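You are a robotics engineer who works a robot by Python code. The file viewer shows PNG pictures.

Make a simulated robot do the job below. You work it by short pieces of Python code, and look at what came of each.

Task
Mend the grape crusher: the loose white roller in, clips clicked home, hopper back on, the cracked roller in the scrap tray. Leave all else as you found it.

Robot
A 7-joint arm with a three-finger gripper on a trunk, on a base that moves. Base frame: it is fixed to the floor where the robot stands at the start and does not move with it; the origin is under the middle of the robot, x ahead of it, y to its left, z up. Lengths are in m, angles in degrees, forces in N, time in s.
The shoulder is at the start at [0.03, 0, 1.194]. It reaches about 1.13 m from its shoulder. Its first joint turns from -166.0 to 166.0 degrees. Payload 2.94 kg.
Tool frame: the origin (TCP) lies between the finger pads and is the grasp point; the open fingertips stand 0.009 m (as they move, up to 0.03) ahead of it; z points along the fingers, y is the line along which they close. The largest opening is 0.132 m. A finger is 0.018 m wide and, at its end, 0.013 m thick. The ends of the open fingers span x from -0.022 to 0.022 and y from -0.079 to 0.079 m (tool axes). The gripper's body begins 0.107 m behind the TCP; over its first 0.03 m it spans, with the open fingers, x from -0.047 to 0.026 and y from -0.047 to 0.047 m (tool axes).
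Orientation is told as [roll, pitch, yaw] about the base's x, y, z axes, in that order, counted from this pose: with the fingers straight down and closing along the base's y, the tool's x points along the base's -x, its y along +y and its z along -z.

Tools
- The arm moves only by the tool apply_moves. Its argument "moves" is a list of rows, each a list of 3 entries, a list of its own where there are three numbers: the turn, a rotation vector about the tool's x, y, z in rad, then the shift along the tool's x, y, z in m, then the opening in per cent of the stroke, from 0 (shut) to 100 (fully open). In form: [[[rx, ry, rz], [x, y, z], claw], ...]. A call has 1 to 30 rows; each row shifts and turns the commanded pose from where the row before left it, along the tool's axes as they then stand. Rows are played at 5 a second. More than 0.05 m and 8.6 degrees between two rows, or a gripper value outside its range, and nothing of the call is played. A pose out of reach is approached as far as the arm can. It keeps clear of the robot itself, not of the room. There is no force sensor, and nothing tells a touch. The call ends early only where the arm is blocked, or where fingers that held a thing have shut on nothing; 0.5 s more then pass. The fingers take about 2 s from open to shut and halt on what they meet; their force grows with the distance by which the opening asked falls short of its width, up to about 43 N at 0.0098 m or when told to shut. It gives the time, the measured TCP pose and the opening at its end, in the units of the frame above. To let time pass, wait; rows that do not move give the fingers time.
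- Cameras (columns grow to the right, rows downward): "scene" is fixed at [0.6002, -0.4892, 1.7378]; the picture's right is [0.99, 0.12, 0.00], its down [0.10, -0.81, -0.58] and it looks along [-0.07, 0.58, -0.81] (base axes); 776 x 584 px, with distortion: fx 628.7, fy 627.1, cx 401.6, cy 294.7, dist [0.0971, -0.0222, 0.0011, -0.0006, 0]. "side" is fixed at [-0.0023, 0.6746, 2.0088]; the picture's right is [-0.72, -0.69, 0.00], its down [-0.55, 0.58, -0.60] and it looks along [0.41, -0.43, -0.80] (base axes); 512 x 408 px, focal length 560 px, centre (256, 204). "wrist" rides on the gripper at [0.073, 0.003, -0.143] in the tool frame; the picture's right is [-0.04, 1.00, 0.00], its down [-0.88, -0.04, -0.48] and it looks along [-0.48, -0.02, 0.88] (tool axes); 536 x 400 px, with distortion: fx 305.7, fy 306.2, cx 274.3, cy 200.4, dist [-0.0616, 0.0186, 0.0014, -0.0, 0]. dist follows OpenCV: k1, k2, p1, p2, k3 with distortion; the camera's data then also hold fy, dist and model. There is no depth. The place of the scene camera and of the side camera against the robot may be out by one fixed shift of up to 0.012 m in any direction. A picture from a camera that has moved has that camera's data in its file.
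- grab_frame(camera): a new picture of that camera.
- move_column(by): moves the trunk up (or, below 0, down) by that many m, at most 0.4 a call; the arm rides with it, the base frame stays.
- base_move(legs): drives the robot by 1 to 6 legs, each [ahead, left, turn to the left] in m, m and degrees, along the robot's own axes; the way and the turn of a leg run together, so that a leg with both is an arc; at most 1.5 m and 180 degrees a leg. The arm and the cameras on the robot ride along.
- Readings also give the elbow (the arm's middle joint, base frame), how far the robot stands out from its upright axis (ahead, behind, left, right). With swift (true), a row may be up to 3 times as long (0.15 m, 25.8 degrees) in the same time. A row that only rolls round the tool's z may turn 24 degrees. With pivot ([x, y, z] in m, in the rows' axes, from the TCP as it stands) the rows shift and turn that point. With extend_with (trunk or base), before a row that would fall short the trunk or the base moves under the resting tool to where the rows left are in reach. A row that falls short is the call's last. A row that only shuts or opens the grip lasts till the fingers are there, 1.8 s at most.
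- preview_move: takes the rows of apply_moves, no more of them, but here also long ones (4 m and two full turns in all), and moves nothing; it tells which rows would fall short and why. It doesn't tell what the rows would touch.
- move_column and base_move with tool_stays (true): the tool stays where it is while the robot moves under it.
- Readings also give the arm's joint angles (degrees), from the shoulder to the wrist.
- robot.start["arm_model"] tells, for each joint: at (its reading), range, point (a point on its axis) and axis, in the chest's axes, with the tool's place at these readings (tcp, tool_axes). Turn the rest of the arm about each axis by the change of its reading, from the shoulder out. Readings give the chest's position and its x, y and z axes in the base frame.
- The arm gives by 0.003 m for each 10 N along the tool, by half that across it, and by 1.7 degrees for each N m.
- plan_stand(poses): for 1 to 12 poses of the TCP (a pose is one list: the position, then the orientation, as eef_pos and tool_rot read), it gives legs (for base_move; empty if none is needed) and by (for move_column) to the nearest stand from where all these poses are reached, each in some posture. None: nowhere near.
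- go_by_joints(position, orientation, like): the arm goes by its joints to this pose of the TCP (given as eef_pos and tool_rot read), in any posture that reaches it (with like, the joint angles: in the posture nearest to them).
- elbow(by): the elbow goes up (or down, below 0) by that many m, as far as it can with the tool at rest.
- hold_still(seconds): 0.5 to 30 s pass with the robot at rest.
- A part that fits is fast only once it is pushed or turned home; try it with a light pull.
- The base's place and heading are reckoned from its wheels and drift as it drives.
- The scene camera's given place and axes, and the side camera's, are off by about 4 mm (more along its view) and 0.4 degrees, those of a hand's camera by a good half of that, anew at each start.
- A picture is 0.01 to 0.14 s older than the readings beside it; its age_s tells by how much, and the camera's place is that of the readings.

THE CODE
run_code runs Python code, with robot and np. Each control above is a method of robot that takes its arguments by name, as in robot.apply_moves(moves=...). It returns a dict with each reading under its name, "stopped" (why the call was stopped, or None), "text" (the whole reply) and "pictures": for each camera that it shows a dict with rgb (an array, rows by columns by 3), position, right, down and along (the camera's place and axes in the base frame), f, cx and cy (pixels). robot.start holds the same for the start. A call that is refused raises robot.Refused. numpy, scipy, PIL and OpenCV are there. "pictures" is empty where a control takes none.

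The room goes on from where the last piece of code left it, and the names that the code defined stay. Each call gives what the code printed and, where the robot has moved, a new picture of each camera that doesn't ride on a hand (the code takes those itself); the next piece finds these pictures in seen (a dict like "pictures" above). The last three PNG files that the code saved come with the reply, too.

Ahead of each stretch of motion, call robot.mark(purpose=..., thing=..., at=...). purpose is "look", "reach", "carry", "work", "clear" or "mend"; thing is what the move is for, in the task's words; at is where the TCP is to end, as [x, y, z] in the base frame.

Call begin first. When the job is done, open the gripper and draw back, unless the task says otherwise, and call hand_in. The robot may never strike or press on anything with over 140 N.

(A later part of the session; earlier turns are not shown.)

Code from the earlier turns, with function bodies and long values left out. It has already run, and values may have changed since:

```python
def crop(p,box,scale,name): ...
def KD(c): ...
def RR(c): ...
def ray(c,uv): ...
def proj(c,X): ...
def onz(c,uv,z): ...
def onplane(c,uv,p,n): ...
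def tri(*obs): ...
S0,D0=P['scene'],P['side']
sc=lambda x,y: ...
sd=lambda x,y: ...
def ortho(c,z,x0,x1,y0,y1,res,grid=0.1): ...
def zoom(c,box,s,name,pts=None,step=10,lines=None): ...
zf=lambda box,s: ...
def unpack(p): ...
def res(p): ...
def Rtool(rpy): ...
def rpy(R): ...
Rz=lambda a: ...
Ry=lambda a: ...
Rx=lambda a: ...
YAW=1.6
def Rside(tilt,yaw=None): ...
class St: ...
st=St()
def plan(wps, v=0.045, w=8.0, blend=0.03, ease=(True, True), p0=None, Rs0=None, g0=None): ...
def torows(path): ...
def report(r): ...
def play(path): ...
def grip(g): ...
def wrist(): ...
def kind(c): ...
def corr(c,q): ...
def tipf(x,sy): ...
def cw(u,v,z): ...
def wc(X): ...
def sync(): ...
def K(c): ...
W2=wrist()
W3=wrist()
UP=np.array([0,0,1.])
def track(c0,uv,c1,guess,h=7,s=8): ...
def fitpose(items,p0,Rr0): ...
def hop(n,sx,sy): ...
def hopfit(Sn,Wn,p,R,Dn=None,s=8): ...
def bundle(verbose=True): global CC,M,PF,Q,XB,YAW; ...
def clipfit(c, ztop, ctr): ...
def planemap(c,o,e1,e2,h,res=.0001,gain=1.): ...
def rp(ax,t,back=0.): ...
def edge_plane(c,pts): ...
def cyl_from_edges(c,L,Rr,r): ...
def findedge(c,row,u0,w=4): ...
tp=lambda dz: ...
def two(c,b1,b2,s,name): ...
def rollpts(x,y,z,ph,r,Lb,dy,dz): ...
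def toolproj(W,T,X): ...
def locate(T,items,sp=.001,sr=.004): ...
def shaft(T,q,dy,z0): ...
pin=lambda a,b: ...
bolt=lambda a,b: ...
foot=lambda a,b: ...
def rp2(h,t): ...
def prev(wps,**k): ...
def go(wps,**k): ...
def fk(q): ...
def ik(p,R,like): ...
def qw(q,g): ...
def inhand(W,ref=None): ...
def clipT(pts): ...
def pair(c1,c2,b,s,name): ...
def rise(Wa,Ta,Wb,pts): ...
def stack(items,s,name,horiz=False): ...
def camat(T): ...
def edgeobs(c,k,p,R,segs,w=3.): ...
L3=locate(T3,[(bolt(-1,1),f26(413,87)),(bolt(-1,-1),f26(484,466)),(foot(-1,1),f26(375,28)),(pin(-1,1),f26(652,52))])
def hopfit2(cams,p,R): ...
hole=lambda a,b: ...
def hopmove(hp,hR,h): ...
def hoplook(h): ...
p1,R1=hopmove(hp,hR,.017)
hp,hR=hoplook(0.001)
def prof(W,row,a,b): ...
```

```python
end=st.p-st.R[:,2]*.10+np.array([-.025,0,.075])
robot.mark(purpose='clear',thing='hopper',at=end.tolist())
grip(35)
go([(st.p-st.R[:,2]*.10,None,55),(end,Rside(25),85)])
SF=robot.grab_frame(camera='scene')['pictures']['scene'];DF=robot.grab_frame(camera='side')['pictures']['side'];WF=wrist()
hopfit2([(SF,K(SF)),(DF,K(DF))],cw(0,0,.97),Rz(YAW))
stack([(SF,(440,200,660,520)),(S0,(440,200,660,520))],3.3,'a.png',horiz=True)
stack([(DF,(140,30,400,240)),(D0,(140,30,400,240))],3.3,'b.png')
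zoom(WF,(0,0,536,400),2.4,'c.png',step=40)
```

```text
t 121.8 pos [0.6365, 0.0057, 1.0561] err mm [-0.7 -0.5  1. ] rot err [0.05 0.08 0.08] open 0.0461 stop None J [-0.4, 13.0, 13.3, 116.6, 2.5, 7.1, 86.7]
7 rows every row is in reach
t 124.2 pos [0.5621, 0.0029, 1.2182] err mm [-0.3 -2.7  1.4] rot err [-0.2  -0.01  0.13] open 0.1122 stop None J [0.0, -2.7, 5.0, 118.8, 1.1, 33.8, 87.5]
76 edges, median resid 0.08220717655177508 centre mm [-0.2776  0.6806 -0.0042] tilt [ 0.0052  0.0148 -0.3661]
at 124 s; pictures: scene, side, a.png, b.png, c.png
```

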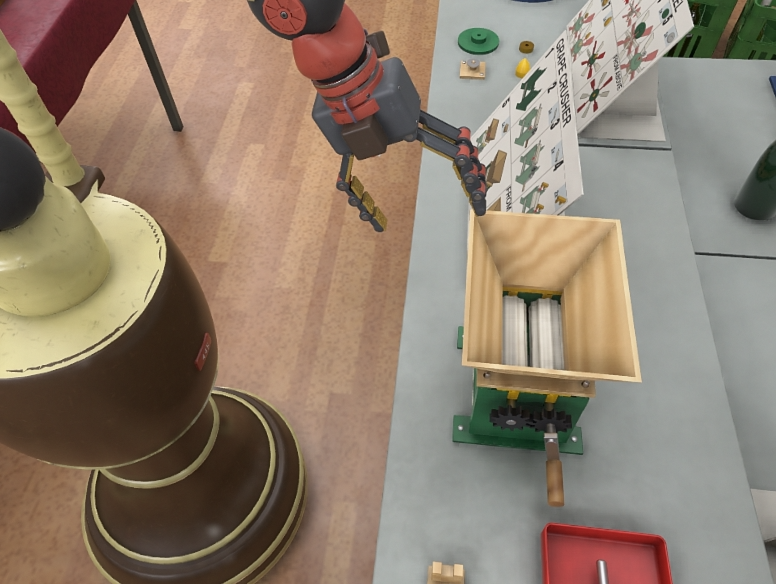

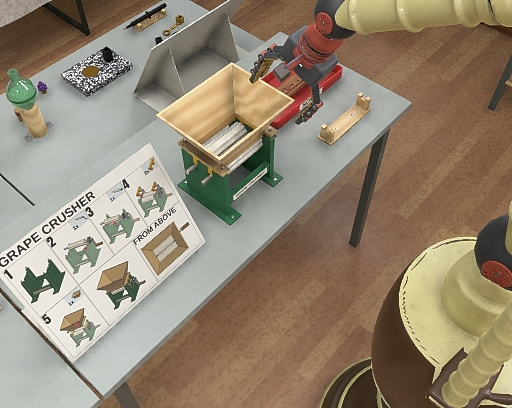

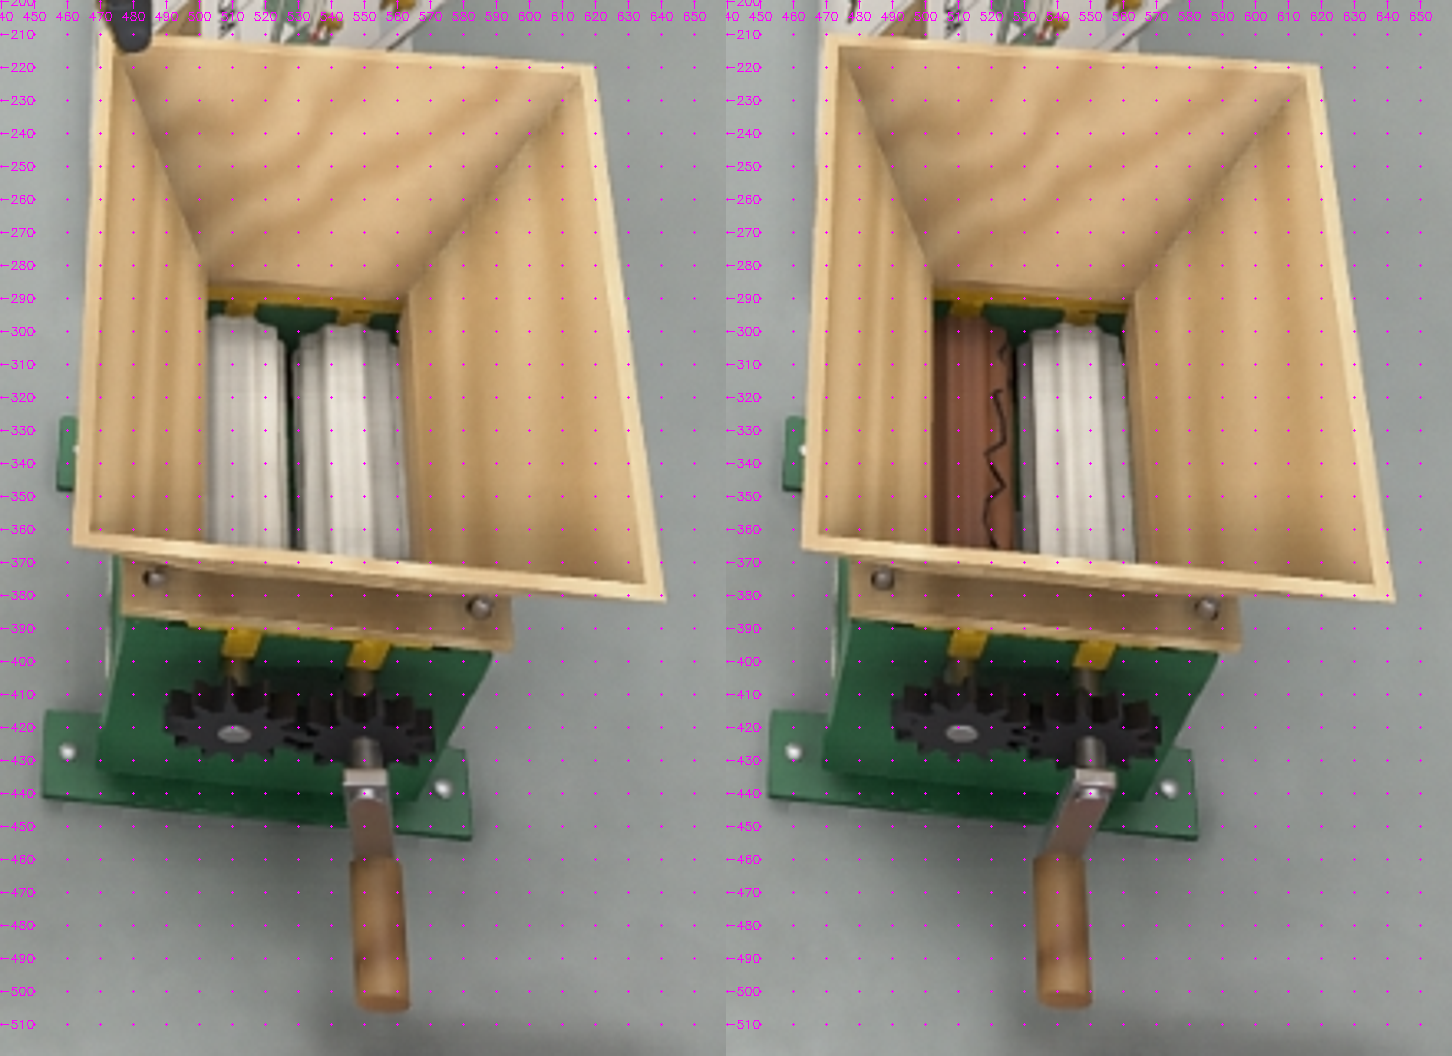

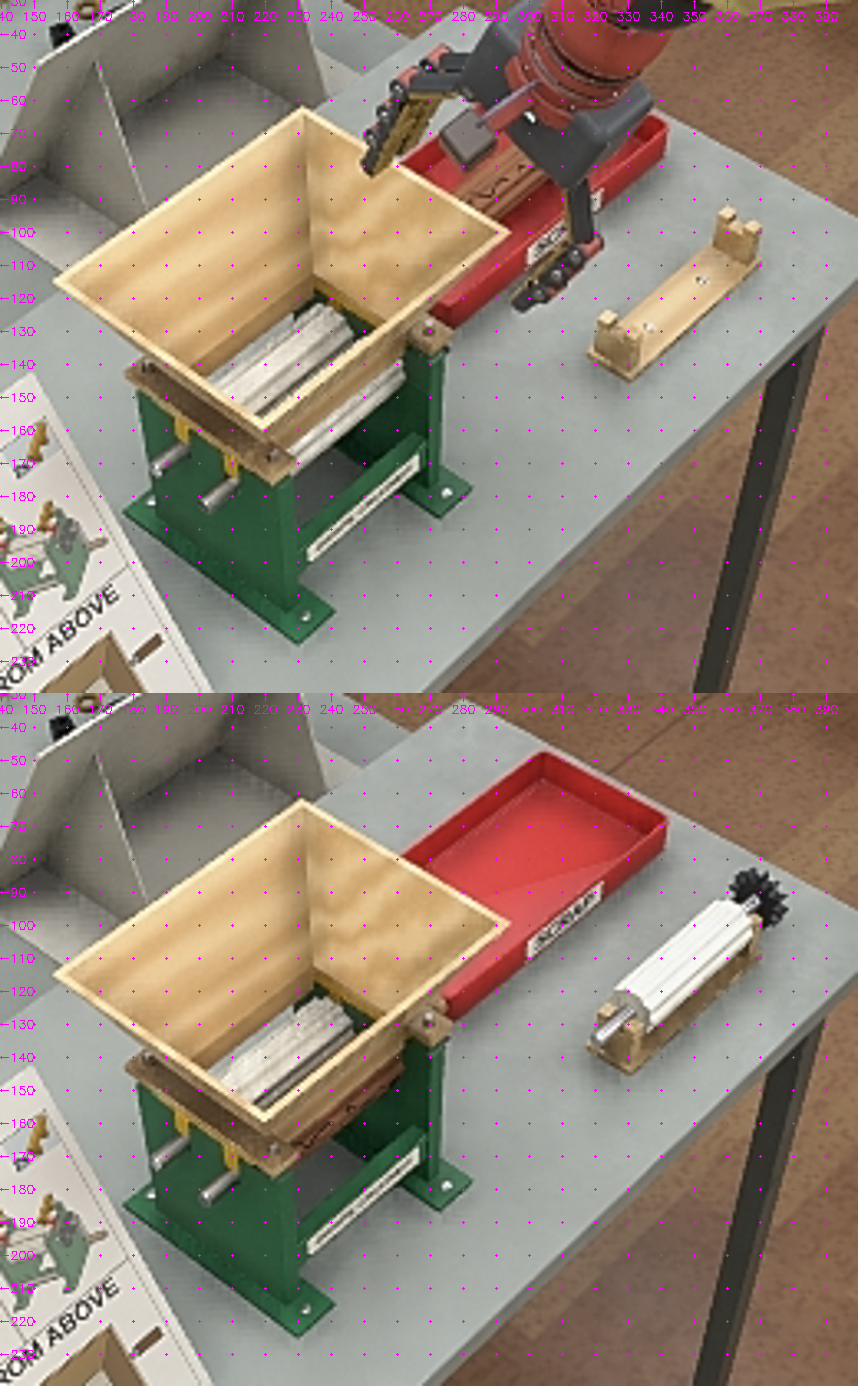

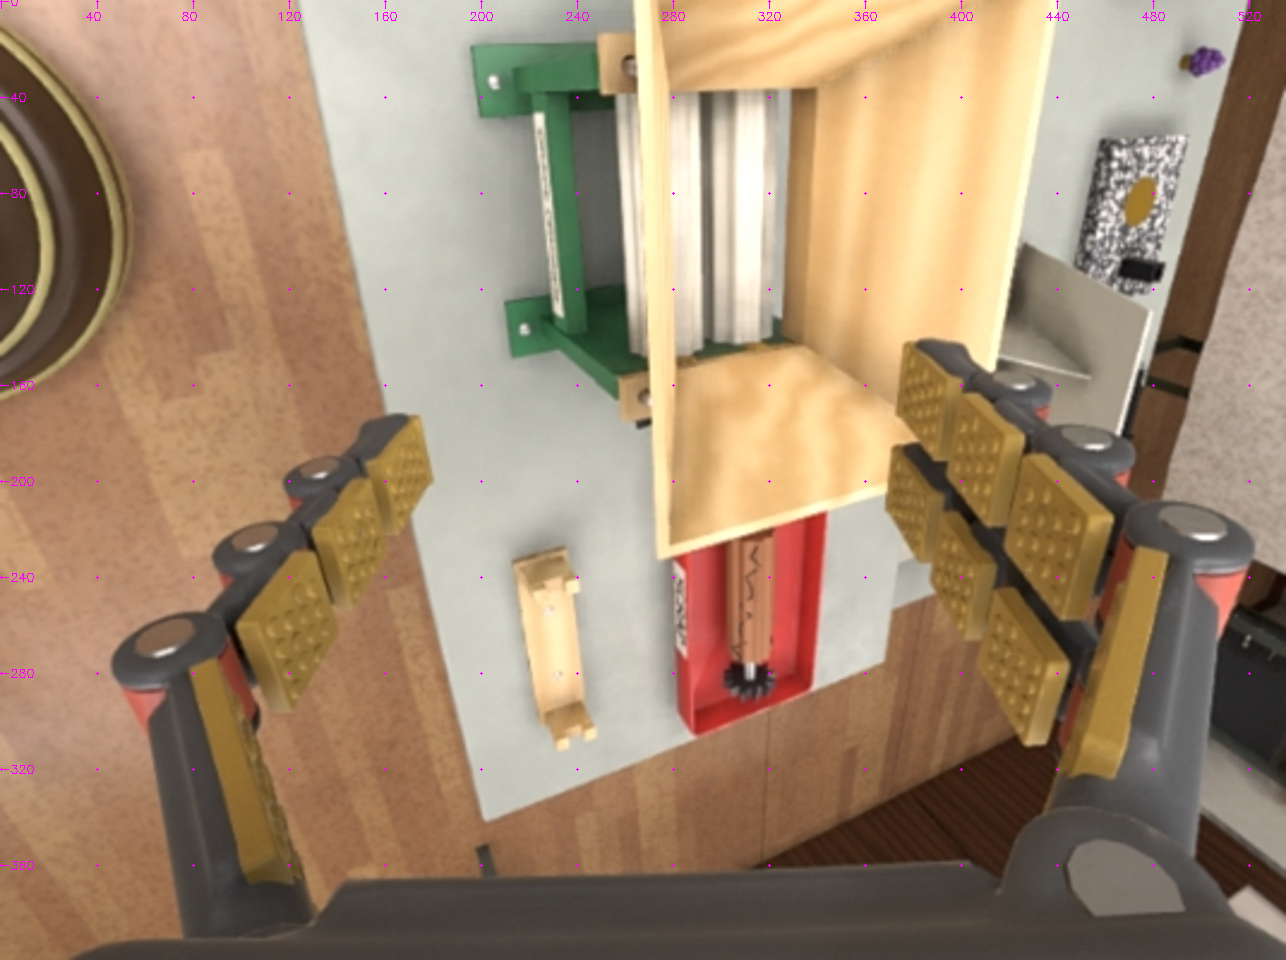

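Request:
hand_in()

```text
Handed in.
```

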